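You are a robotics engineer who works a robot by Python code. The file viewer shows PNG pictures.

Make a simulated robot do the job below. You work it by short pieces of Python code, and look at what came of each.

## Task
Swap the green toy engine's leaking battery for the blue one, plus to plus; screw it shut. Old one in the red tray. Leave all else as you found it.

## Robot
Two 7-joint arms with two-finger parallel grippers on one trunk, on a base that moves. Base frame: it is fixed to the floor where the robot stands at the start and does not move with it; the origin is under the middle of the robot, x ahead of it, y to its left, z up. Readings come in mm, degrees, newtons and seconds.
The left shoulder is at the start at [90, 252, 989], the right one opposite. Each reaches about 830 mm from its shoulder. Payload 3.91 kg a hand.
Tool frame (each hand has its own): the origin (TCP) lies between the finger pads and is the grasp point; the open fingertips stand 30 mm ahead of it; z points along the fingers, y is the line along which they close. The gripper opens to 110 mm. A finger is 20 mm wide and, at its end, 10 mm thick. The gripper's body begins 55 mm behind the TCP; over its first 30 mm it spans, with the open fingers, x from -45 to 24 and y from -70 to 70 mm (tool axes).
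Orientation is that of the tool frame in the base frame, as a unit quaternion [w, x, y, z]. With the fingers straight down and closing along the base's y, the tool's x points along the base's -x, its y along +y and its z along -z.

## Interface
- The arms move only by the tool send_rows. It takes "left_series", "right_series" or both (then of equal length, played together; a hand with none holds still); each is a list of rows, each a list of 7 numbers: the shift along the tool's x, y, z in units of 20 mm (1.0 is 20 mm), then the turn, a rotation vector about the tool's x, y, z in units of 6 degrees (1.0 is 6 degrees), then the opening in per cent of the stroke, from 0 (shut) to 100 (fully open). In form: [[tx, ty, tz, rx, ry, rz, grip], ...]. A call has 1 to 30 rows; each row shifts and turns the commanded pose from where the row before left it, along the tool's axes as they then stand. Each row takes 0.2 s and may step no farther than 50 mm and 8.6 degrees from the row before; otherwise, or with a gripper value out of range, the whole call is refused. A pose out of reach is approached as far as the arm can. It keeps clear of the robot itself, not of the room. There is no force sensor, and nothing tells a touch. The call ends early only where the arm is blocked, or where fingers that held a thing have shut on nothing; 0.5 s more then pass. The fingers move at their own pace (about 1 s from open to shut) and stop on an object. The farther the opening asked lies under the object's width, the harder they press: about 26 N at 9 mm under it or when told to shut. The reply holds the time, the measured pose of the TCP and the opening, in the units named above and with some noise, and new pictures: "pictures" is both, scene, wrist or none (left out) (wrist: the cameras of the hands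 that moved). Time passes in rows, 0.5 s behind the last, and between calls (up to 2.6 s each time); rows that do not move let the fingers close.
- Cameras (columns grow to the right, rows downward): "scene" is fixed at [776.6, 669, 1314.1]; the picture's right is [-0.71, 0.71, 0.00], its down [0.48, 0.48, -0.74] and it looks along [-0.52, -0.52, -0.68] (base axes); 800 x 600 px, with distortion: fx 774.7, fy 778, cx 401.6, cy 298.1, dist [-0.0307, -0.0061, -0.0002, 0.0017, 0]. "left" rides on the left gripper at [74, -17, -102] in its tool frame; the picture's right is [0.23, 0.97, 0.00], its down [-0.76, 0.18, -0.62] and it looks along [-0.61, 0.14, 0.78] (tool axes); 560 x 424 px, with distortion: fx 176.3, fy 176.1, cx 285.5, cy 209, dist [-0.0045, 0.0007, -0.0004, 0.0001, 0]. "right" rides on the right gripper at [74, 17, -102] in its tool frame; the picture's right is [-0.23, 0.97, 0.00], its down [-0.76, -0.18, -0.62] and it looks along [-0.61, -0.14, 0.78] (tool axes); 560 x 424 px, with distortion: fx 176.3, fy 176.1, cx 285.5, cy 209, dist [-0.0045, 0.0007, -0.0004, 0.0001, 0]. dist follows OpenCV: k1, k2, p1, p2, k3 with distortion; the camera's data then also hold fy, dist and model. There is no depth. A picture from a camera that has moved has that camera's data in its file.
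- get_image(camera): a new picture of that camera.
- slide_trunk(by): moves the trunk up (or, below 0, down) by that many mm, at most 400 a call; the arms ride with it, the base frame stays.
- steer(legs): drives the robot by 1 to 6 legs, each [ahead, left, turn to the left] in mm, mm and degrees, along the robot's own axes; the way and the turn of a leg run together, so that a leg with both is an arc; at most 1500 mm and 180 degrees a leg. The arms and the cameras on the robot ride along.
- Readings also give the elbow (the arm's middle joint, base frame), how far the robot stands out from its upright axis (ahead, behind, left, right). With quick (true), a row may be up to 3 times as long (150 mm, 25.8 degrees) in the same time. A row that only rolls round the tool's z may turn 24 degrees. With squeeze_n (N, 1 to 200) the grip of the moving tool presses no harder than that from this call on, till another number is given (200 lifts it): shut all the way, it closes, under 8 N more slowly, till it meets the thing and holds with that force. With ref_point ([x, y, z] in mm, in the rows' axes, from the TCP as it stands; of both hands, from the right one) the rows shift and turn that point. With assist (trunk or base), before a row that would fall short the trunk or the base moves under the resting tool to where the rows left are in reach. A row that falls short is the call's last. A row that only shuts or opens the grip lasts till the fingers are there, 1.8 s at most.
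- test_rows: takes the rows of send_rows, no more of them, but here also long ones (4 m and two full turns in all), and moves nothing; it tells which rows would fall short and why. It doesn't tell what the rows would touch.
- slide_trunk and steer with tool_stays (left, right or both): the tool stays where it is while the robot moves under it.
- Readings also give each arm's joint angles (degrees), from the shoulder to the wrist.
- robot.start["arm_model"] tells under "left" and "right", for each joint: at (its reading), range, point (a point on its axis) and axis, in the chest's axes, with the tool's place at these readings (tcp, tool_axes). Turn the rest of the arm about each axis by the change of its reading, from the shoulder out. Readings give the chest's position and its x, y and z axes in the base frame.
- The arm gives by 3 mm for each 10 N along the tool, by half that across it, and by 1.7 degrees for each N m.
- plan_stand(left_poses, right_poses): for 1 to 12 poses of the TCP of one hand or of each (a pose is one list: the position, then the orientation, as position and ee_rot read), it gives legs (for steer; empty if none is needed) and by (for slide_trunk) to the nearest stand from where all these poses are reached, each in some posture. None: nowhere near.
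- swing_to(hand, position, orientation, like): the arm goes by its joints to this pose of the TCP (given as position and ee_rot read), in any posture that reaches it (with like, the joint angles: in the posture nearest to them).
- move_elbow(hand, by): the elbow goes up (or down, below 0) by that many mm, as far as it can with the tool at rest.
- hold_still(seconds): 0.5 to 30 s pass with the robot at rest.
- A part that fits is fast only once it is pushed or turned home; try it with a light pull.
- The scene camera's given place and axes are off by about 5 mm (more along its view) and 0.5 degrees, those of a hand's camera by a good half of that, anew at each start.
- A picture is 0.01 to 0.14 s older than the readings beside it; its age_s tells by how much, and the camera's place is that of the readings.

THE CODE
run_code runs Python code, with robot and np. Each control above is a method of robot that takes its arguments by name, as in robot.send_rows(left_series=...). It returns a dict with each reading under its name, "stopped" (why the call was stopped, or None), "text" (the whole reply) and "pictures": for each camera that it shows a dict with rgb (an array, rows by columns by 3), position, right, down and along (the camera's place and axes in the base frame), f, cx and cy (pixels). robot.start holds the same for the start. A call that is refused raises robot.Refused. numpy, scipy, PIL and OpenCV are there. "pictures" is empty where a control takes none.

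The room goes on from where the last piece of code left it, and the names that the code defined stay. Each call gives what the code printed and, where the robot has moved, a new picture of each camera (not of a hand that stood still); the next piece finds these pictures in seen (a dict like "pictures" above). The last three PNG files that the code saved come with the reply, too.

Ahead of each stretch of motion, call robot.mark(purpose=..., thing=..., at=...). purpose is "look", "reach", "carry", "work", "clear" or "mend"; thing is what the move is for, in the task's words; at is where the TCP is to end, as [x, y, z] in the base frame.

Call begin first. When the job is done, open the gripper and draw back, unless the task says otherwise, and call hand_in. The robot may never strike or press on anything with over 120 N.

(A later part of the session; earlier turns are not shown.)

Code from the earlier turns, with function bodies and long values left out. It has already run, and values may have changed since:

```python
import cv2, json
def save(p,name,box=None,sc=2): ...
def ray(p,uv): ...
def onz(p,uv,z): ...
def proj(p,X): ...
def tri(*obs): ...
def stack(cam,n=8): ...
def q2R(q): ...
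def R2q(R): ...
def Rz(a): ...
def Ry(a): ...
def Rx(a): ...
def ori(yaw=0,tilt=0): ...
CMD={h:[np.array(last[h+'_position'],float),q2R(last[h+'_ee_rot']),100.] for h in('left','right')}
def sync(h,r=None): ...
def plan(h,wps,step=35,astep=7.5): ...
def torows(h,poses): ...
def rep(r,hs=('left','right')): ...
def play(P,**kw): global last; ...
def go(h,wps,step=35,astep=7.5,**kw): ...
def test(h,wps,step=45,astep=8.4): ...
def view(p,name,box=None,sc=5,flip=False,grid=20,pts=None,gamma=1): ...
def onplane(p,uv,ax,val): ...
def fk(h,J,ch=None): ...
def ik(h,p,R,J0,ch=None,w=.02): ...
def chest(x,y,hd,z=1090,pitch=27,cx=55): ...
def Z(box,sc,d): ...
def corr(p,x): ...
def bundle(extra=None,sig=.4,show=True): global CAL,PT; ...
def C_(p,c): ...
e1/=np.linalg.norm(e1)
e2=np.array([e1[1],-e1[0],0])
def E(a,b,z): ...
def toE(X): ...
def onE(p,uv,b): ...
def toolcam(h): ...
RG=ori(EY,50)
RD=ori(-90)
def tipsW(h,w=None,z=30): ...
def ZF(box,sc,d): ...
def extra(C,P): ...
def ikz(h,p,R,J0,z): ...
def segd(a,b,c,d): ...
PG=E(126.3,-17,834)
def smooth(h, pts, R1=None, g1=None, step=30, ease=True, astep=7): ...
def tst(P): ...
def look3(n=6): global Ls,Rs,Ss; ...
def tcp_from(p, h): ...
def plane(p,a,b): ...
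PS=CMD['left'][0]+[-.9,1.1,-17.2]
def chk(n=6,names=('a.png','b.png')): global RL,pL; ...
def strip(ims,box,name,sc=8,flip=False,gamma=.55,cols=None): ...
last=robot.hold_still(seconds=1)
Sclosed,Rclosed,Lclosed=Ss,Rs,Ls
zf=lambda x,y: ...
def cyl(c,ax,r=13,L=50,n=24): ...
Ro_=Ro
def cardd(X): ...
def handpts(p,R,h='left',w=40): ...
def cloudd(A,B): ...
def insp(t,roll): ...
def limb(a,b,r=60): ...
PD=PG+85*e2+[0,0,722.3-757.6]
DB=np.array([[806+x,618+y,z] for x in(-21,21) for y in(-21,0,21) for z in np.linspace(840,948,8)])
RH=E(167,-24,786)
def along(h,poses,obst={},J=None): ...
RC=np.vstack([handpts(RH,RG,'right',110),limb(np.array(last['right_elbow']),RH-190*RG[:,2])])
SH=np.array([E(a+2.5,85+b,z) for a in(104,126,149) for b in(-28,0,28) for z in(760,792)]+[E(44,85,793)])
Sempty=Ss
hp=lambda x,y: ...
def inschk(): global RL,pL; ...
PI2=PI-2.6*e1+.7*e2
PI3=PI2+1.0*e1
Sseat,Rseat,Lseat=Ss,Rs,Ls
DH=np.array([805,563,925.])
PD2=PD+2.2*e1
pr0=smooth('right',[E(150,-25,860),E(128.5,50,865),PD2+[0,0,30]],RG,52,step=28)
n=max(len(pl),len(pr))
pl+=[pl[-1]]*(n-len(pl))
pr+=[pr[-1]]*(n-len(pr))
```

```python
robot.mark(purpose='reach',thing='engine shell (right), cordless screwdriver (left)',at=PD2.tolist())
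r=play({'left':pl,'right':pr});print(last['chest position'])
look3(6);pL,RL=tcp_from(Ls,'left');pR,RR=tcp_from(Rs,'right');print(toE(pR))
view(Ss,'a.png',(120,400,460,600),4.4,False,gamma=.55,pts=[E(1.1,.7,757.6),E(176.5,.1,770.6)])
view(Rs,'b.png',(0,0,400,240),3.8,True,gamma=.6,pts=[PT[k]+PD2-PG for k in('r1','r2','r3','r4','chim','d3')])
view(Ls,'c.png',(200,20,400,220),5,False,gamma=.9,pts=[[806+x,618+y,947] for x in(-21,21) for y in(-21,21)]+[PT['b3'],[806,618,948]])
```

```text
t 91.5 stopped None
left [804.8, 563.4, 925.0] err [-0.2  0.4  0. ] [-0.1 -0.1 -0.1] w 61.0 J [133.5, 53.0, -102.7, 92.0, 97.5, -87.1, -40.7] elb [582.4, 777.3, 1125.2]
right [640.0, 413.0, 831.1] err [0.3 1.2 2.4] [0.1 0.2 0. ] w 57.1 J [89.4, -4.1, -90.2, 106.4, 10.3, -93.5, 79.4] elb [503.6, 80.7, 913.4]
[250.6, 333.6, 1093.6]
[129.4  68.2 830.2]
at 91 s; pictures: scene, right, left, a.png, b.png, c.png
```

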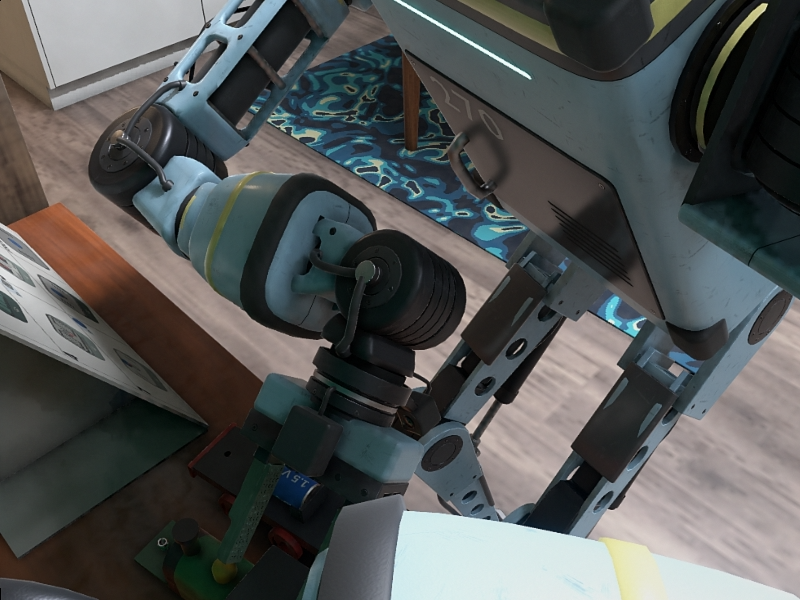

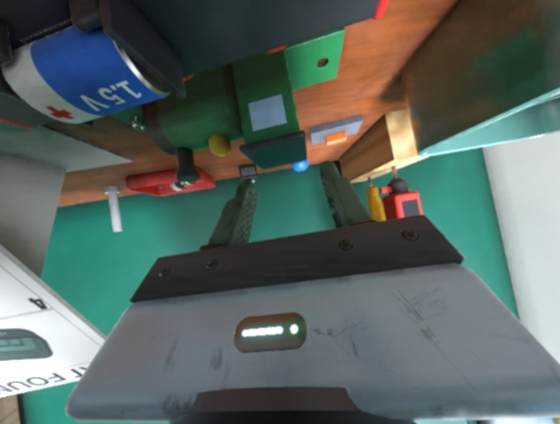

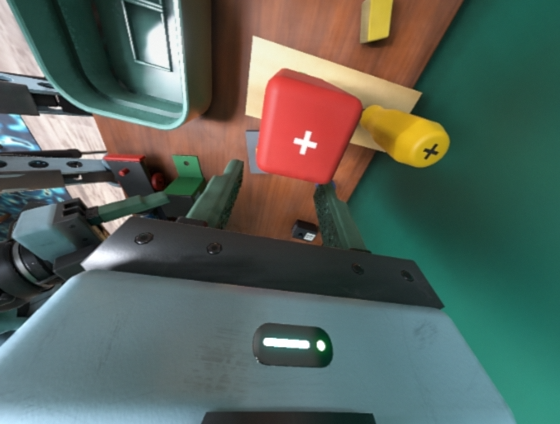

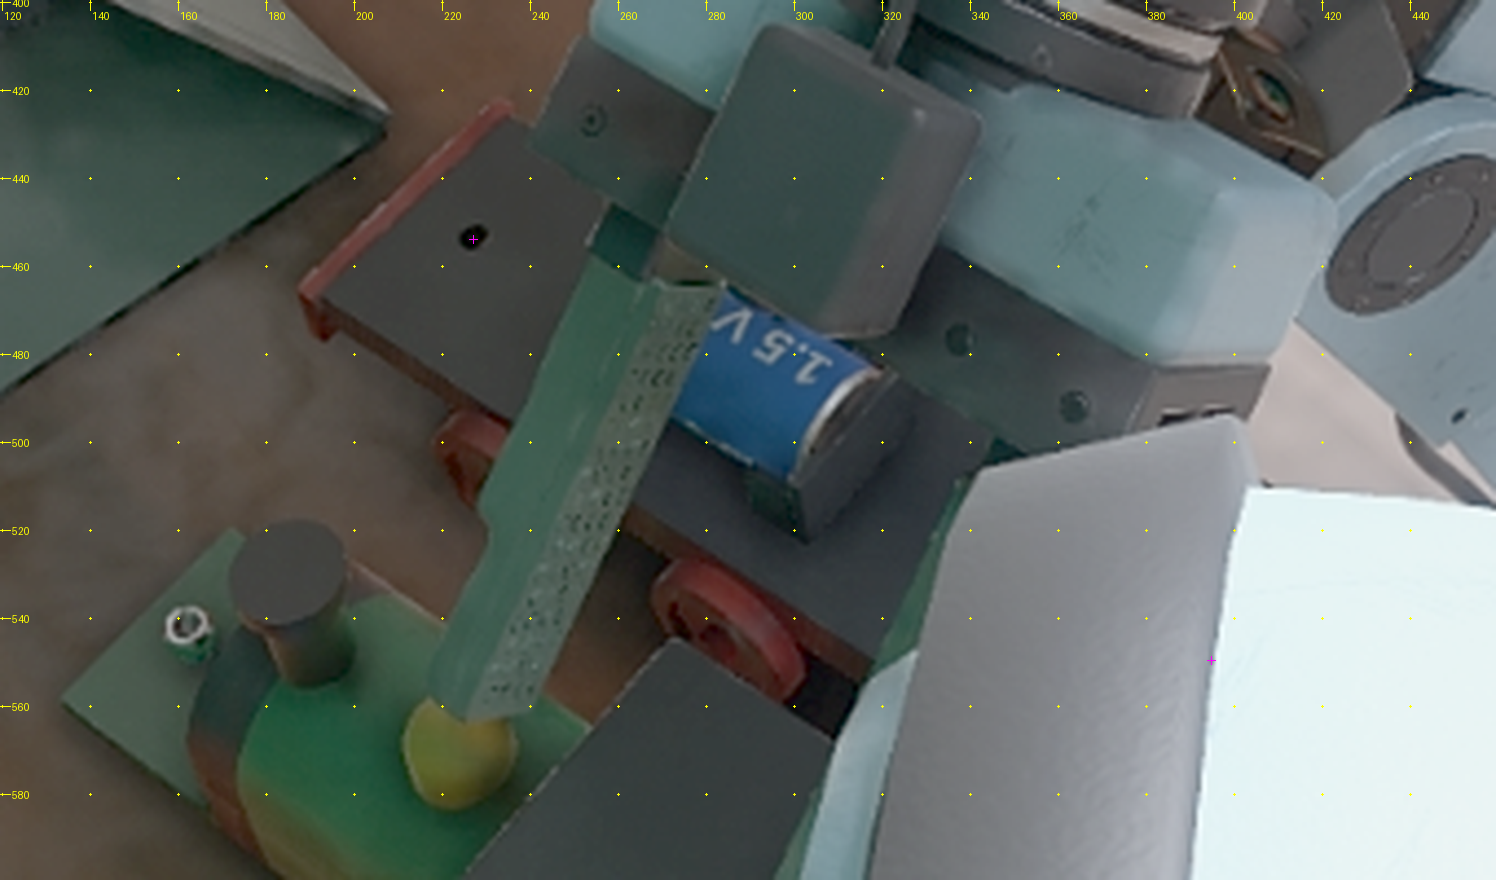

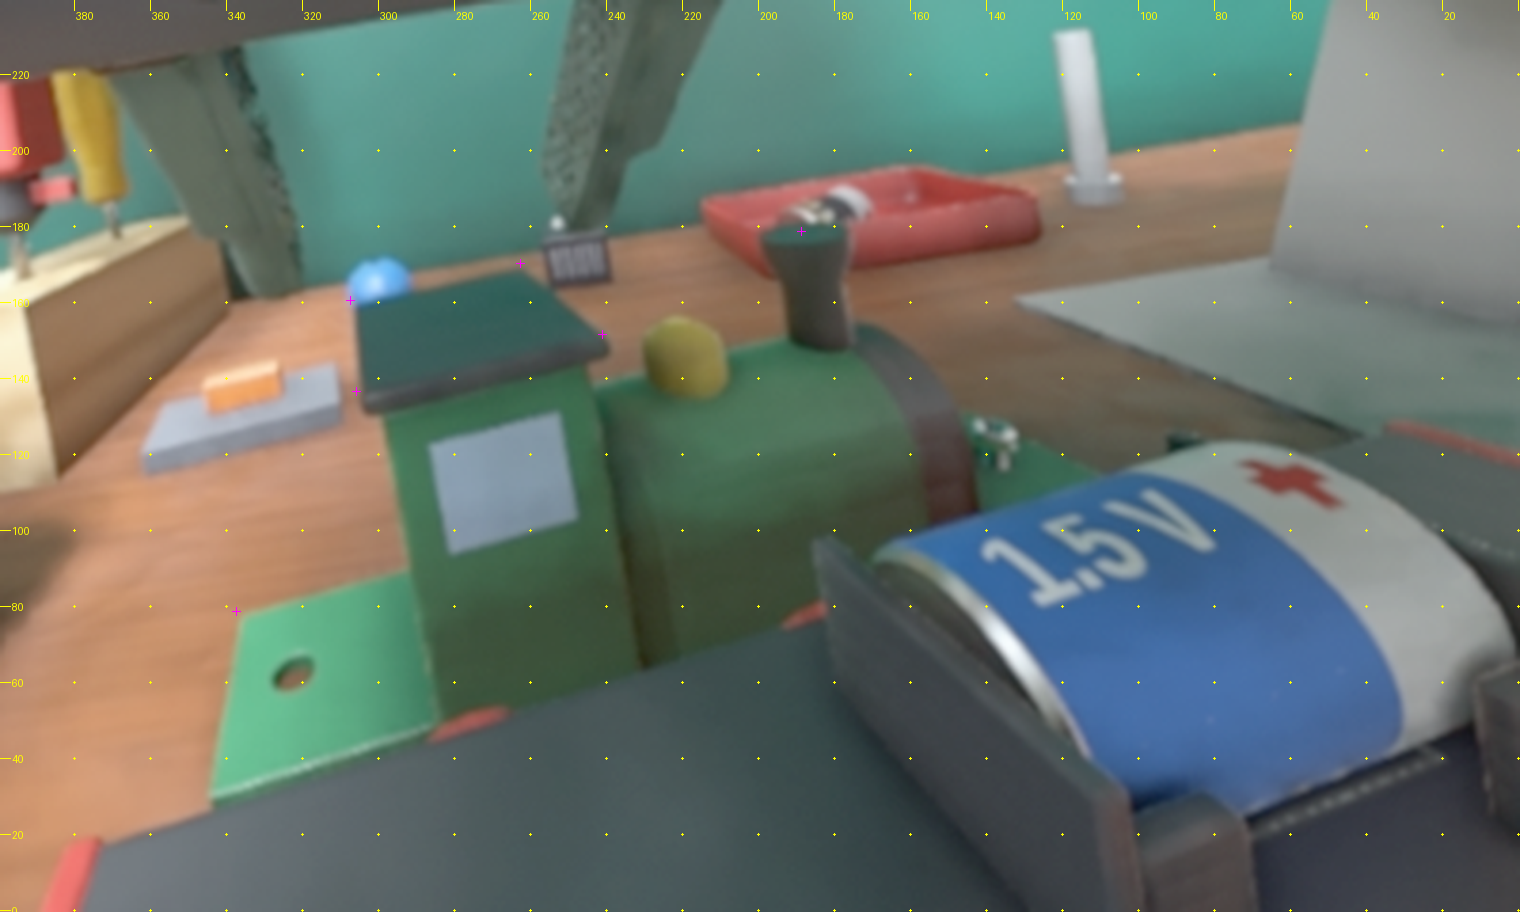

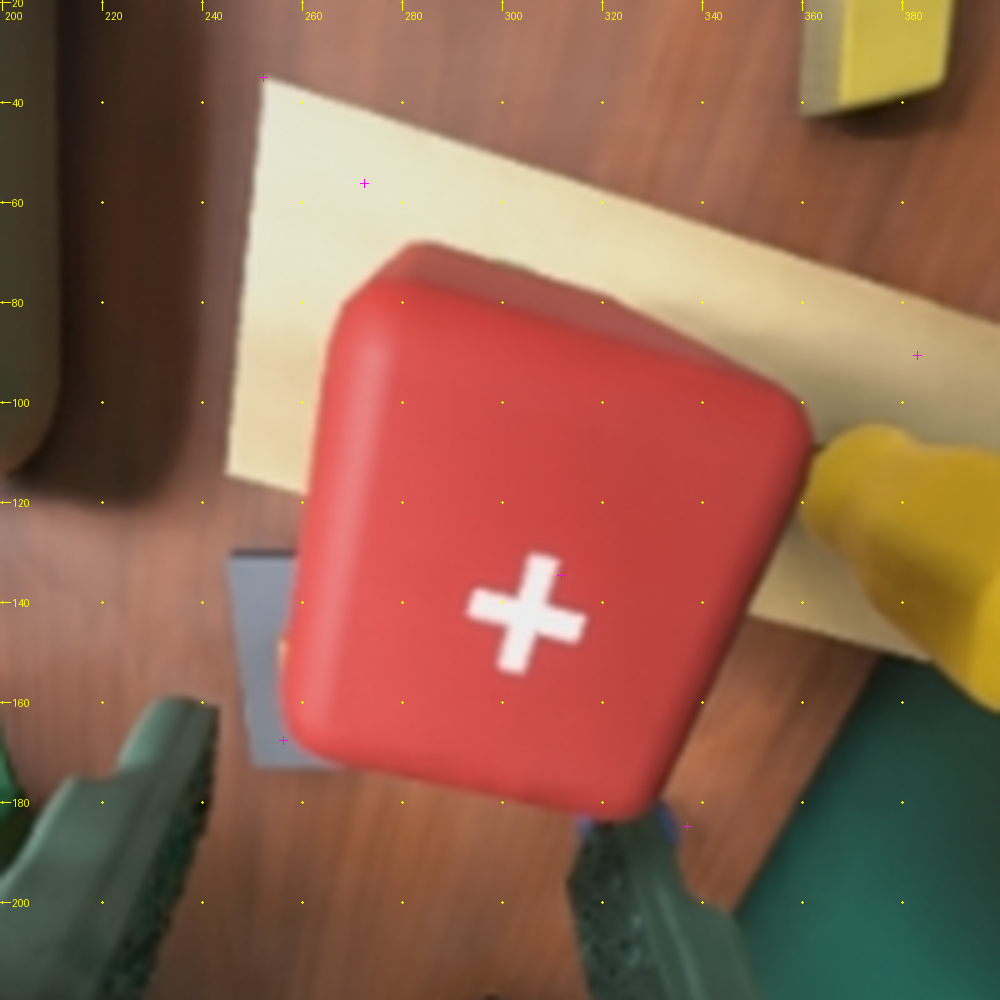

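```python
top=onz(Ls,(304.8,142.2),948);print(top)
DRV2=np.array([top[0]+.3,top[1]+.5,911.])
PD3=E(127.3,68,797)
r=play({'right':plan('right',[(PD3+[0,0,6],None,None,9),(PD3,None,None,3),(None,None,None),(None,None,0)]),'left':plan('left',[(DRV2,None,None,11),(None,None,None),(None,None,0)])})
Rg2=C_(stack('right',3),'right')
robot.mark(purpose='carry',thing='engine shell back onto the chassis',at=PG.tolist())
PG2=PG+[0,0,-1.5]-.4*e1+.3*e2
pr=plan('right',[(PD3+[0,0,10],None,None,5)]);c0=list(CMD['right']);CMD['right']=list(pr[-1])
pr+=smooth('right',[PD3+[0,0,88],PG2+[0,0,56],PG2+[0,0,36]],step=20);CMD['right']=c0
print([toE(p[0]).tolist() for p in pr])
r=play({'right':pr})
def shellchk():
    global pR,RR
    look3(6);pR,RR=tcp_from(Rs,'right');print(toE(pR))
    view(Ss,'a.png',(170,370,460,600),5,False,gamma=.55)
    view(Rs,'b.png',(70,0,400,230),4.5,True,gamma=.55)
    strip([Ro_,Rs],(90,50,370,230),'c.png',3,True)
shellchk()
```

```text
[804.07  614.315 948.   ]
t 93.8 stopped None
right [638.4, 412.0, 797.7] err [-1.6  1.4  0.7] [-0.  -0.1 -0. ] w 46.5 J [87.6, -3.4, -93.4, 104.1, 7.5, -90.2, 81.3] elb [501.2, 77.4, 901.4]
left [804.2, 616.1, 910.7] err [-0.2  1.3 -0.3] [ 0.1 -0.4 -0. ] w 41.8 J [133.7, 59.1, -104.9, 92.2, 96.1, -85.6, -46.6] elb [559.1, 804.8, 1118.0]
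[[127.3, 68.0, 802.0], [127.3, 68.0, 807.0], [127.3, 67.9, 815.6], [127.3, 67.3, 825.8], [127.3, 65.8, 838.7], [127.2, 62.2, 854.4], [127.1, 54.4, 870.9], [126.8, 40.0, 883.4], [126.5, 22.1, 886.9], [126.3, 6.1, 886.1], [126.1, -6.5, 882.9], [125.9, -14.4, 876.6], [125.9, -16.7, 868.5]]
t 96.7 stopped None
right [556.2, 394.7, 870.4] err [-0.8  1.1  1.9] [ 0.1 -0.1  0. ] w 46.5 J [89.0, -4.8, -91.5, 123.4, 10.0, -110.7, 83.6] elb [503.6, 85.0, 911.9]
[127.8 -17.1 870.9]
at 97 s; pictures: scene, right, left, a.png, b.png, c.png
```

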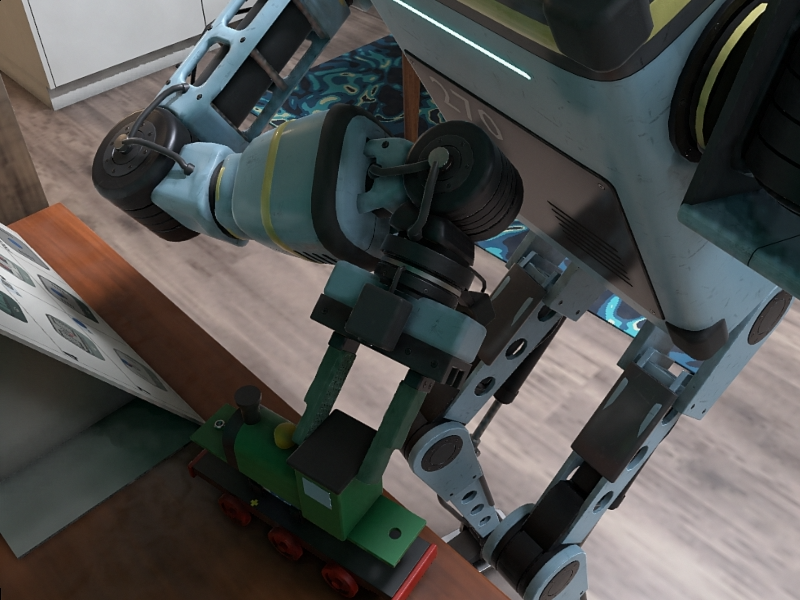

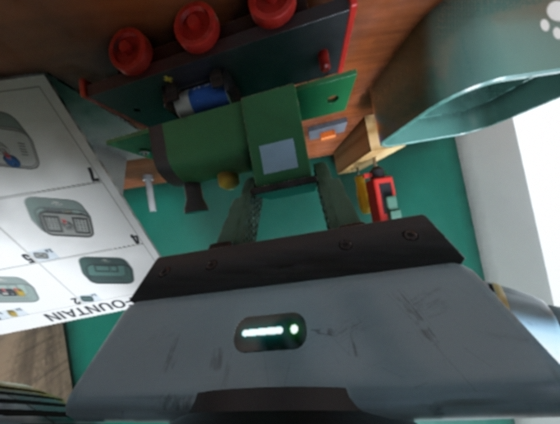

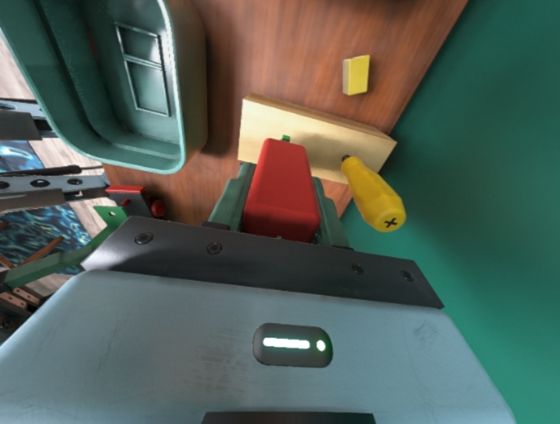

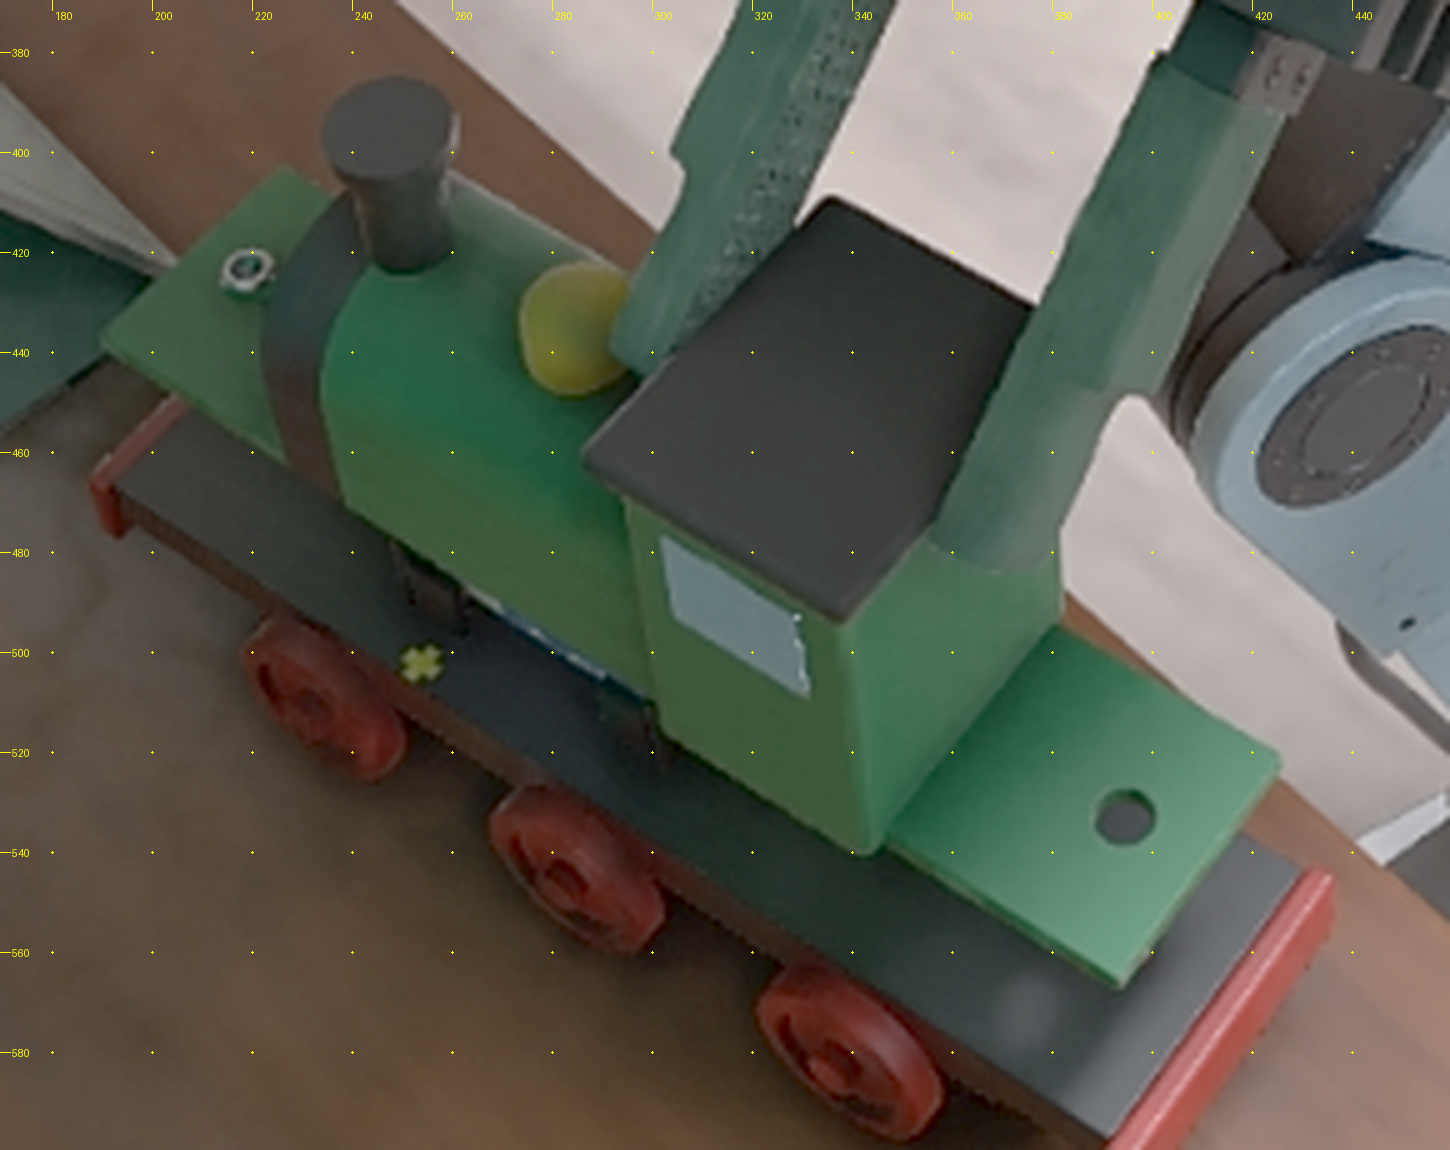

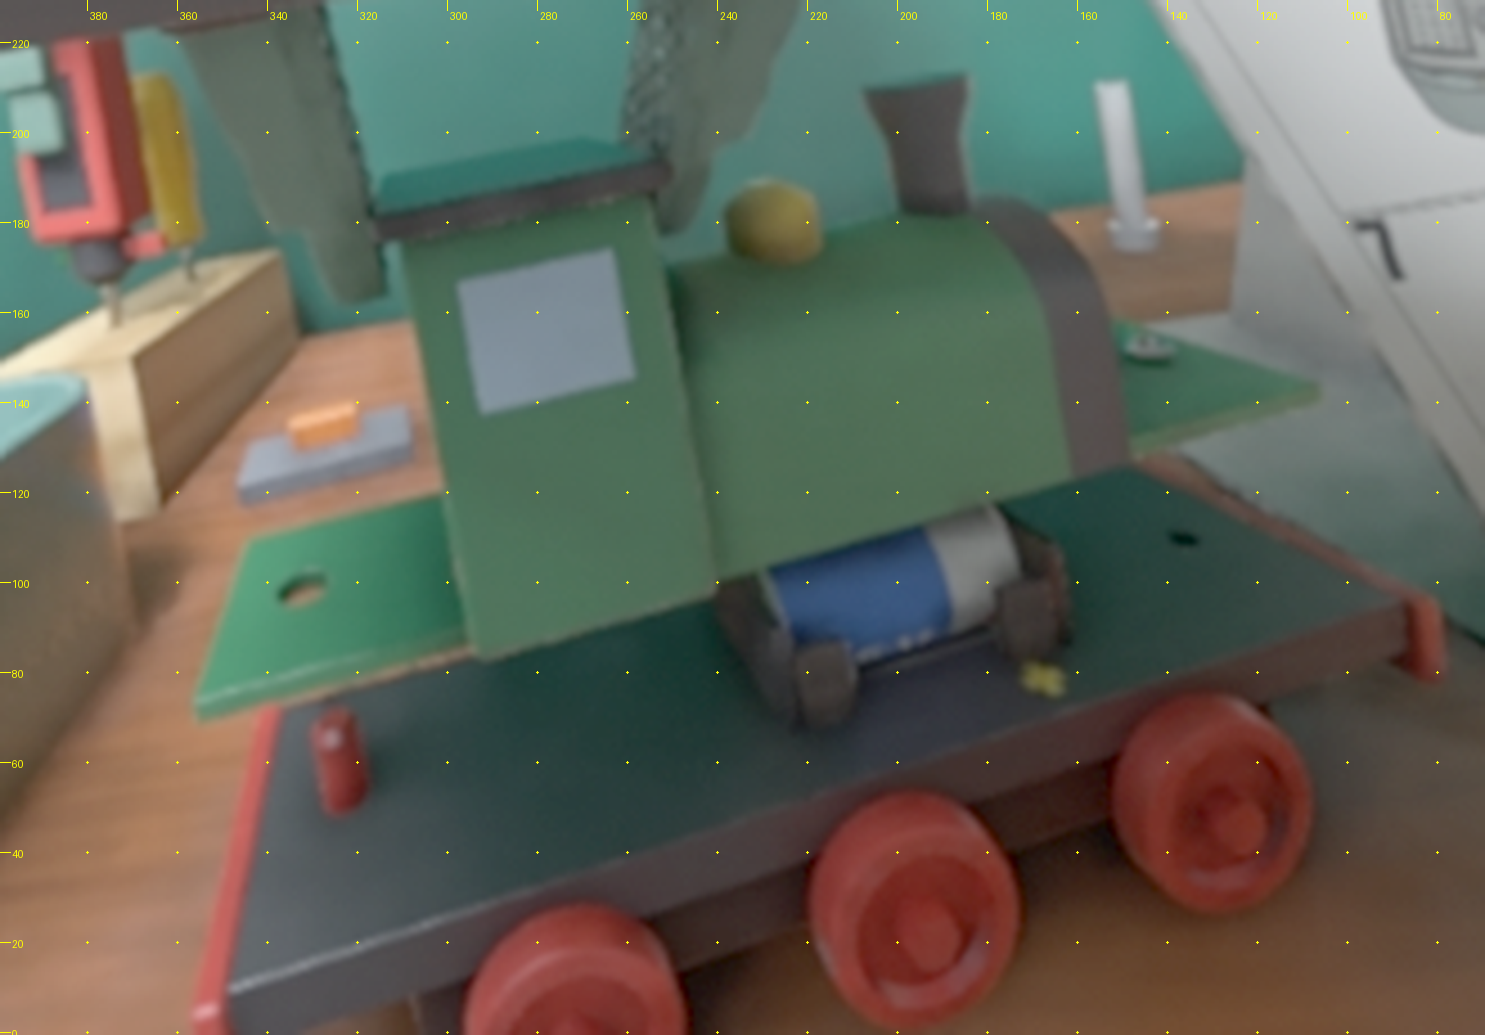

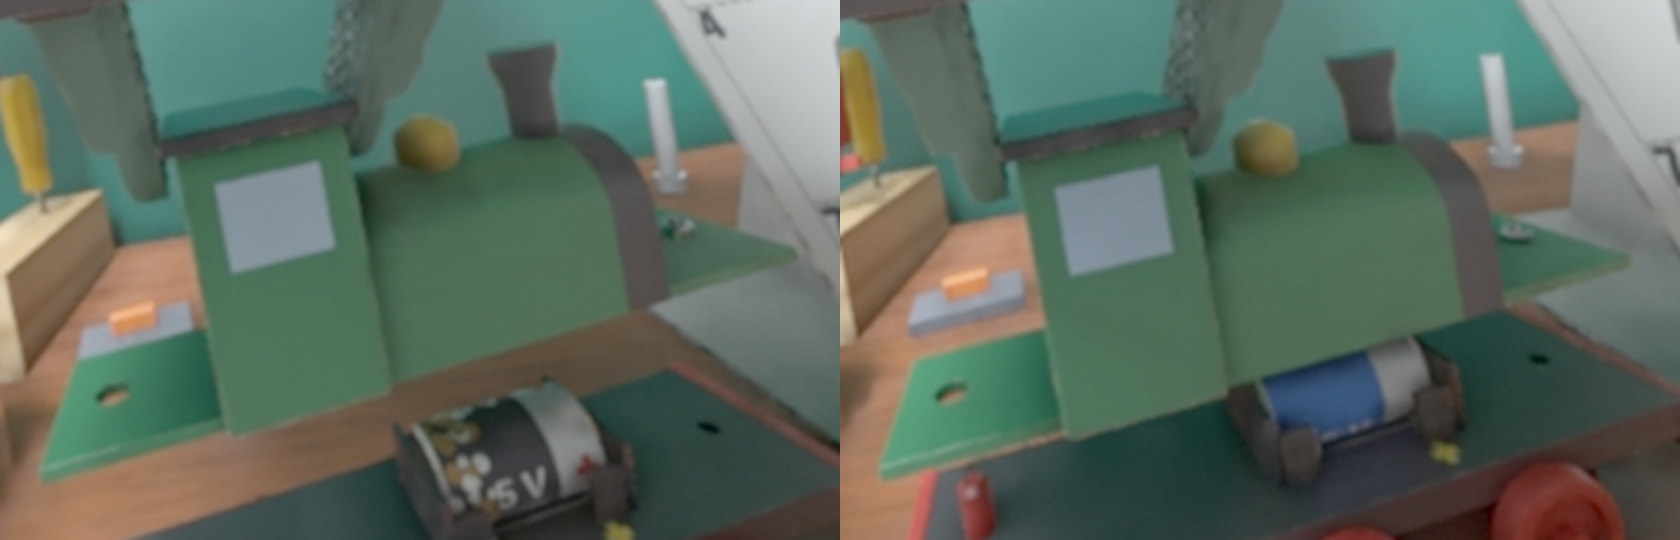

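```python
def shift(a,b,box):
    g=lambda p:cv2.GaussianBlur(p['rgb'][box[1]:box[3],box[0]:box[2]].astype(np.float32)@np.float32([1,-.7,0]),(0,0),.8)
    W=np.eye(2,3,dtype=np.float32);cc,W=cv2.findTransformECC(g(a),g(b),W,cv2.MOTION_TRANSLATION);return W[:,2],round(cc,2)
print('chassis px shift rear',shift(Sempty,Ss,(318,565,362,599)),shift(Sempty,Ss,(415,545,445,585)),'front',shift(Sempty,Ss,(212,495,252,530)))
print('hole',*[toE(x) if i==0 else x for i,x in enumerate(tri((Ss,(394.5,532.9)),(Rs,(332.2,99.1))))])
print('screw',*[toE(x) if i==0 else x for i,x in enumerate(tri((Ss,(219.1,422.9)),(Rs,(144.4,153.3))))])
d=shift(Sempty,Ss,(318,565,362,599))[0]
print('peg',*[toE(x) if i==0 else x for i,x in enumerate(tri((Ss,np.array([394.6,549.6])+d),(Rs,(324.8,69.1))))])
print('thread',*[toE(x) if i==0 else x for i,x in enumerate(tri((Ss,(227.1,453.5)),(Rs,(136.4,109.9))))])
print('deck corners',toE(tri((Ss,(226.3,402.8)),(Rs,(106,143)))[0]),toE(tri((Ss,(425.6,521)),(Rs,(355.5,73.5)))[0]),toE(tri((Ss,(393.8,566)),(Rs,(344,109.3)))[0]))
```

```text
chassis px shift rear (array([-1.027,  1.796], dtype=float32), 0.9) (array([-0.35 ,  0.671], dtype=float32), 0.97) front (array([-1.646,  3.937], dtype=float32), 0.81)
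hole [177.3   0.9 796.4] [0.2, 0.2]
screw [  1.    0.7 800. ] [0.2, 0.2]
peg [176.4   1.7 770.3] [0.0, 0.0]
thread [  0.5   0.3 757.4] [0.1, 0.1]
deck corners [-12.3 -20.9 795. ] [190.6 -20.5 795.9] [191.   22.7 795.7]
at 97 s; pictures: none, as the robot has not moved
```

```python
PG3=CMD['right'][0]-.6*e1-.2*e2-[0,0,35]
r=go('right',[(PG3+[0,0,16],None,None,5),(PG3+[0,0,8],None,None,2.7)])
shellchk()
```

```text
t 98.4 stopped None
right [556.5, 394.0, 840.4] err [-0.4  1.1 -1.1] [-0.1 -0.  -0.2] w 46.5 J [87.8, -3.4, -94.9, 121.7, 7.8, -107.5, 85.3] elb [497.9, 75.4, 901.6]
[126.  -16.7 841.1]
at 98 s; pictures: scene, right, a.png, b.png, c.png
```

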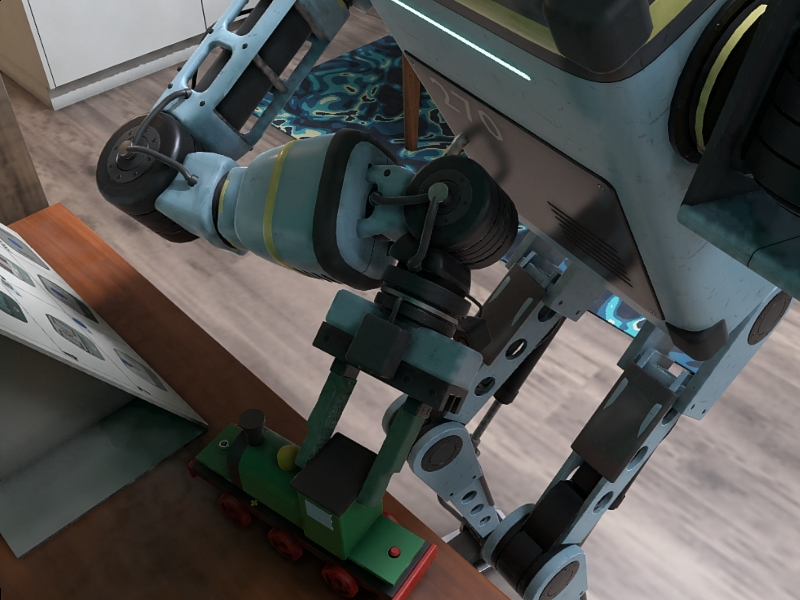

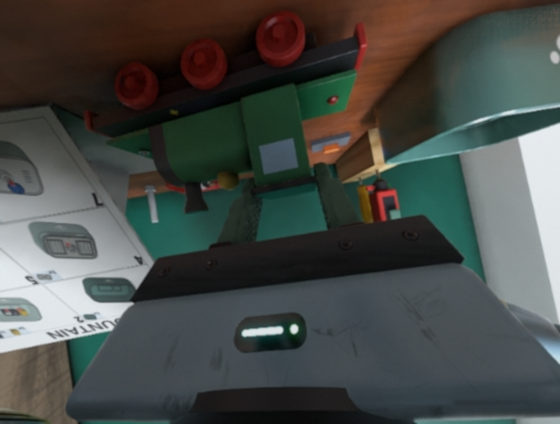

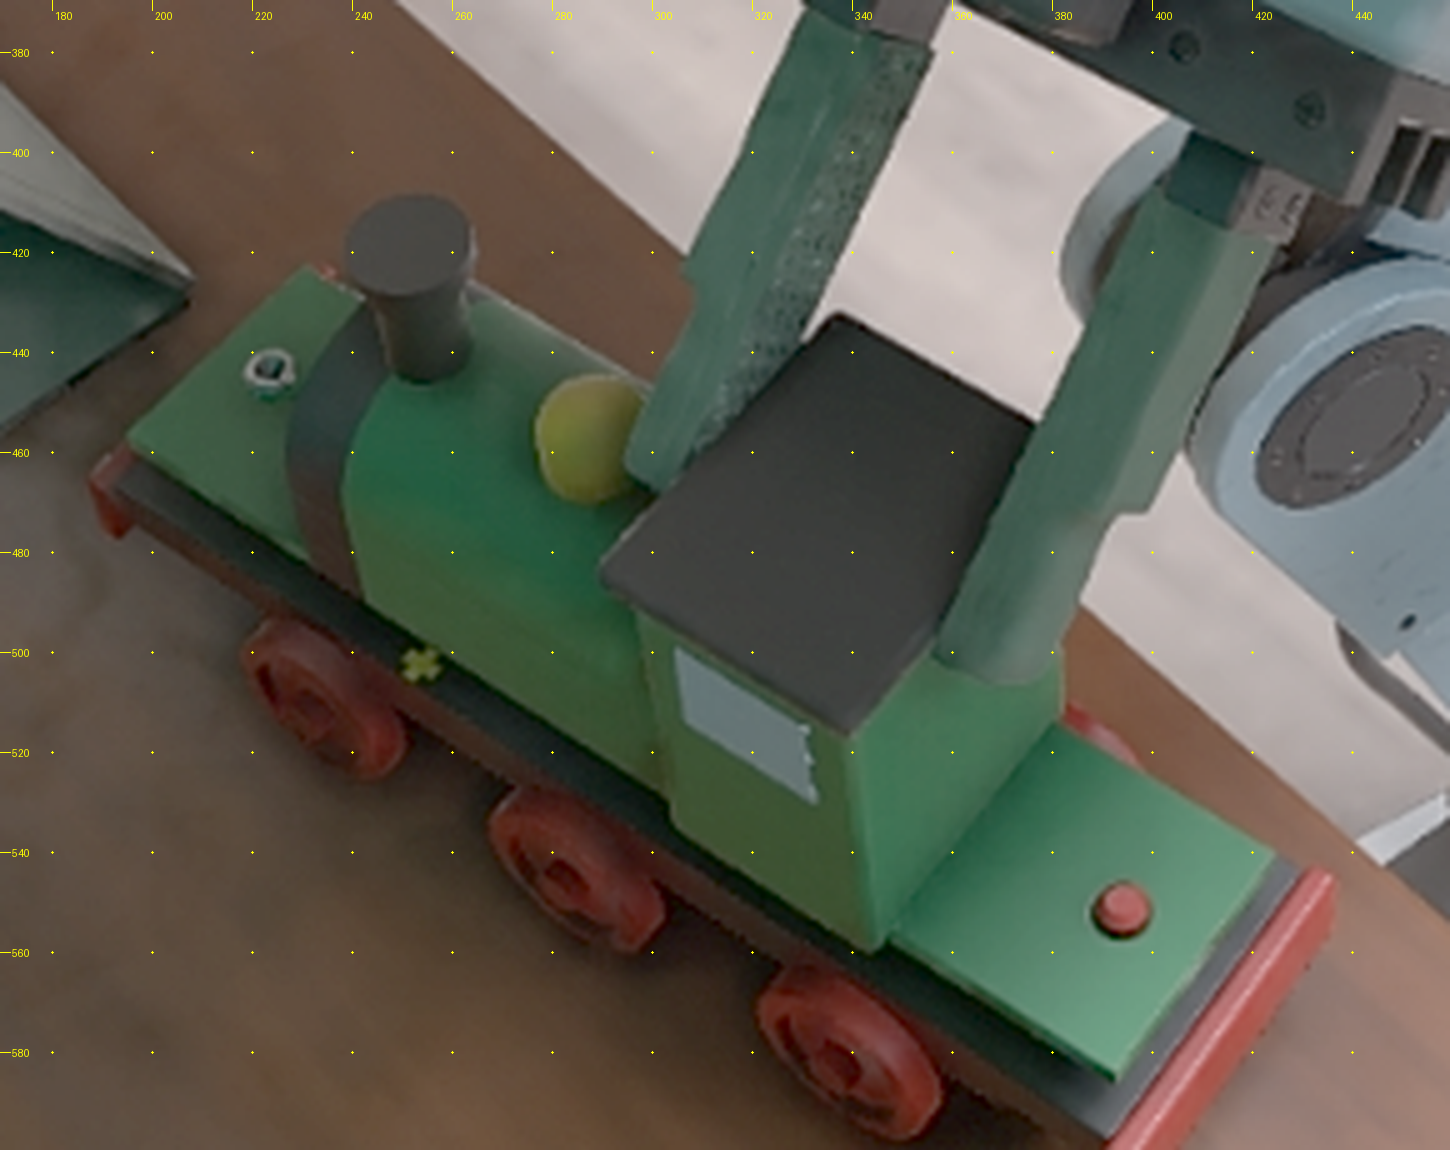

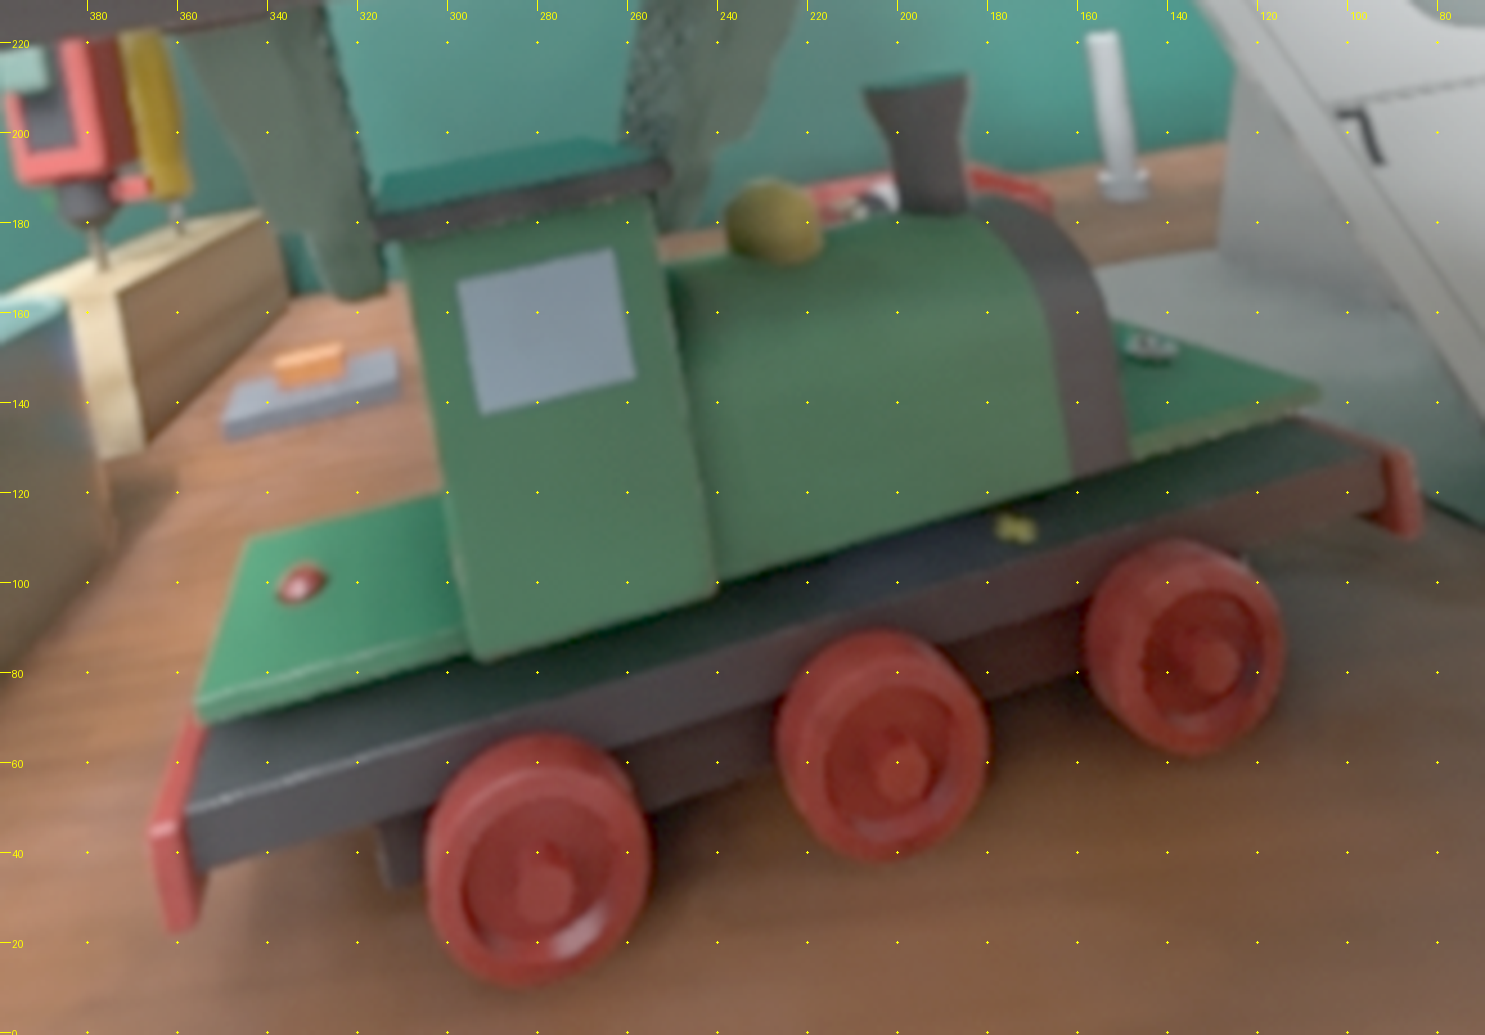

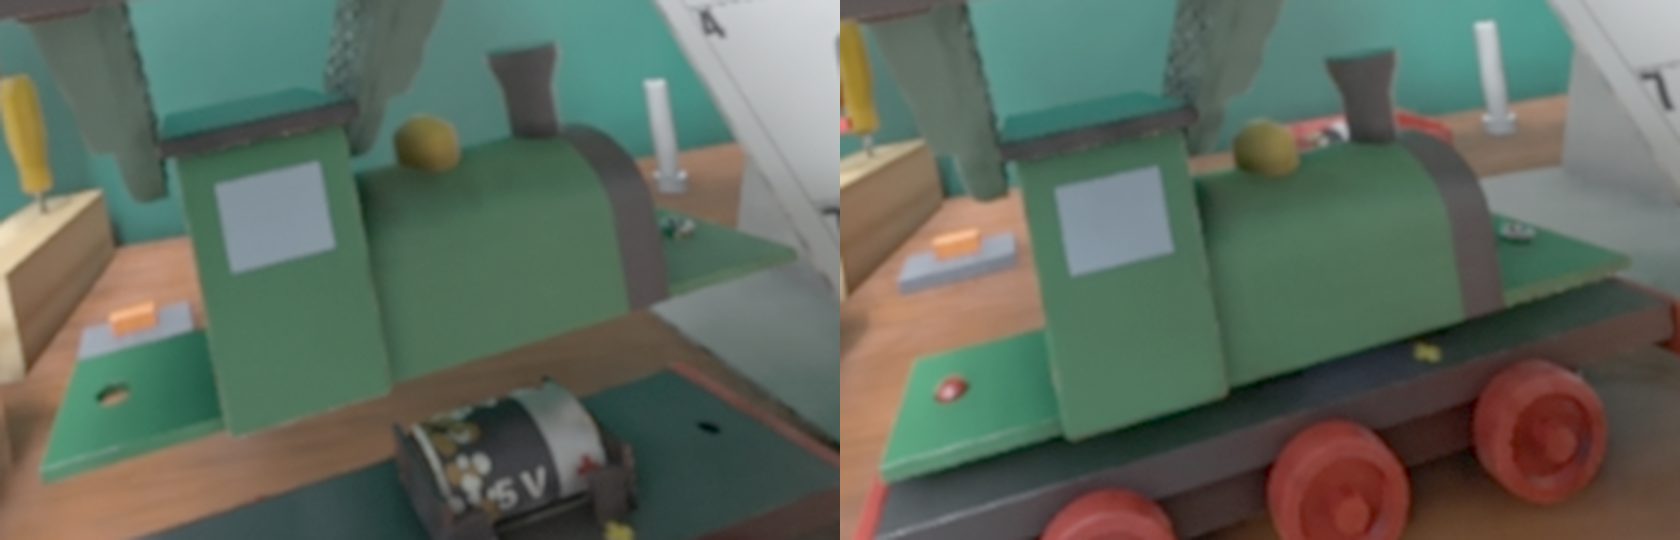

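```python
robot.mark(purpose='carry',thing='engine shell onto the chassis; cordless screwdriver to the screw',at=(PS+[0,0,18]).tolist())
r=play({'right':plan('right',[(PG3+[0,0,.3]+.2*e1,None,None,2)]),'left':plan('left',[(DRV2+[.5,.5,15],None,None,8),(DRV2+[1.2,.8,78],None,None,21)])})
print(last['chest position'])
shellchk()
strip([Sclosed,Ss],(180,410,260,490),'c.png',9,gamma=.55)
```

```text
t 100.0 stopped None
right [557.0, 393.9, 834.1] err [0.1 0.8 0.3] [ 0.  -0.  -0.1] w 46.5 J [87.2, -3.1, -95.8, 121.0, 6.9, -106.5, 85.6] elb [498.7, 75.5, 897.6]
left [806.6, 616.7, 991.2] err [1.  1.1 2.2] [ 0.2  0.2 -0.1] w 42.3 J [140.6, 57.4, -101.7, 88.6, 100.5, -95.6, -48.0] elb [563.6, 795.4, 1147.7]
[251.6, 332.5, 1093.5]
[126.2 -16.9 834.7]
at 100 s; pictures: scene, right, left, a.png, b.png, c.png
```

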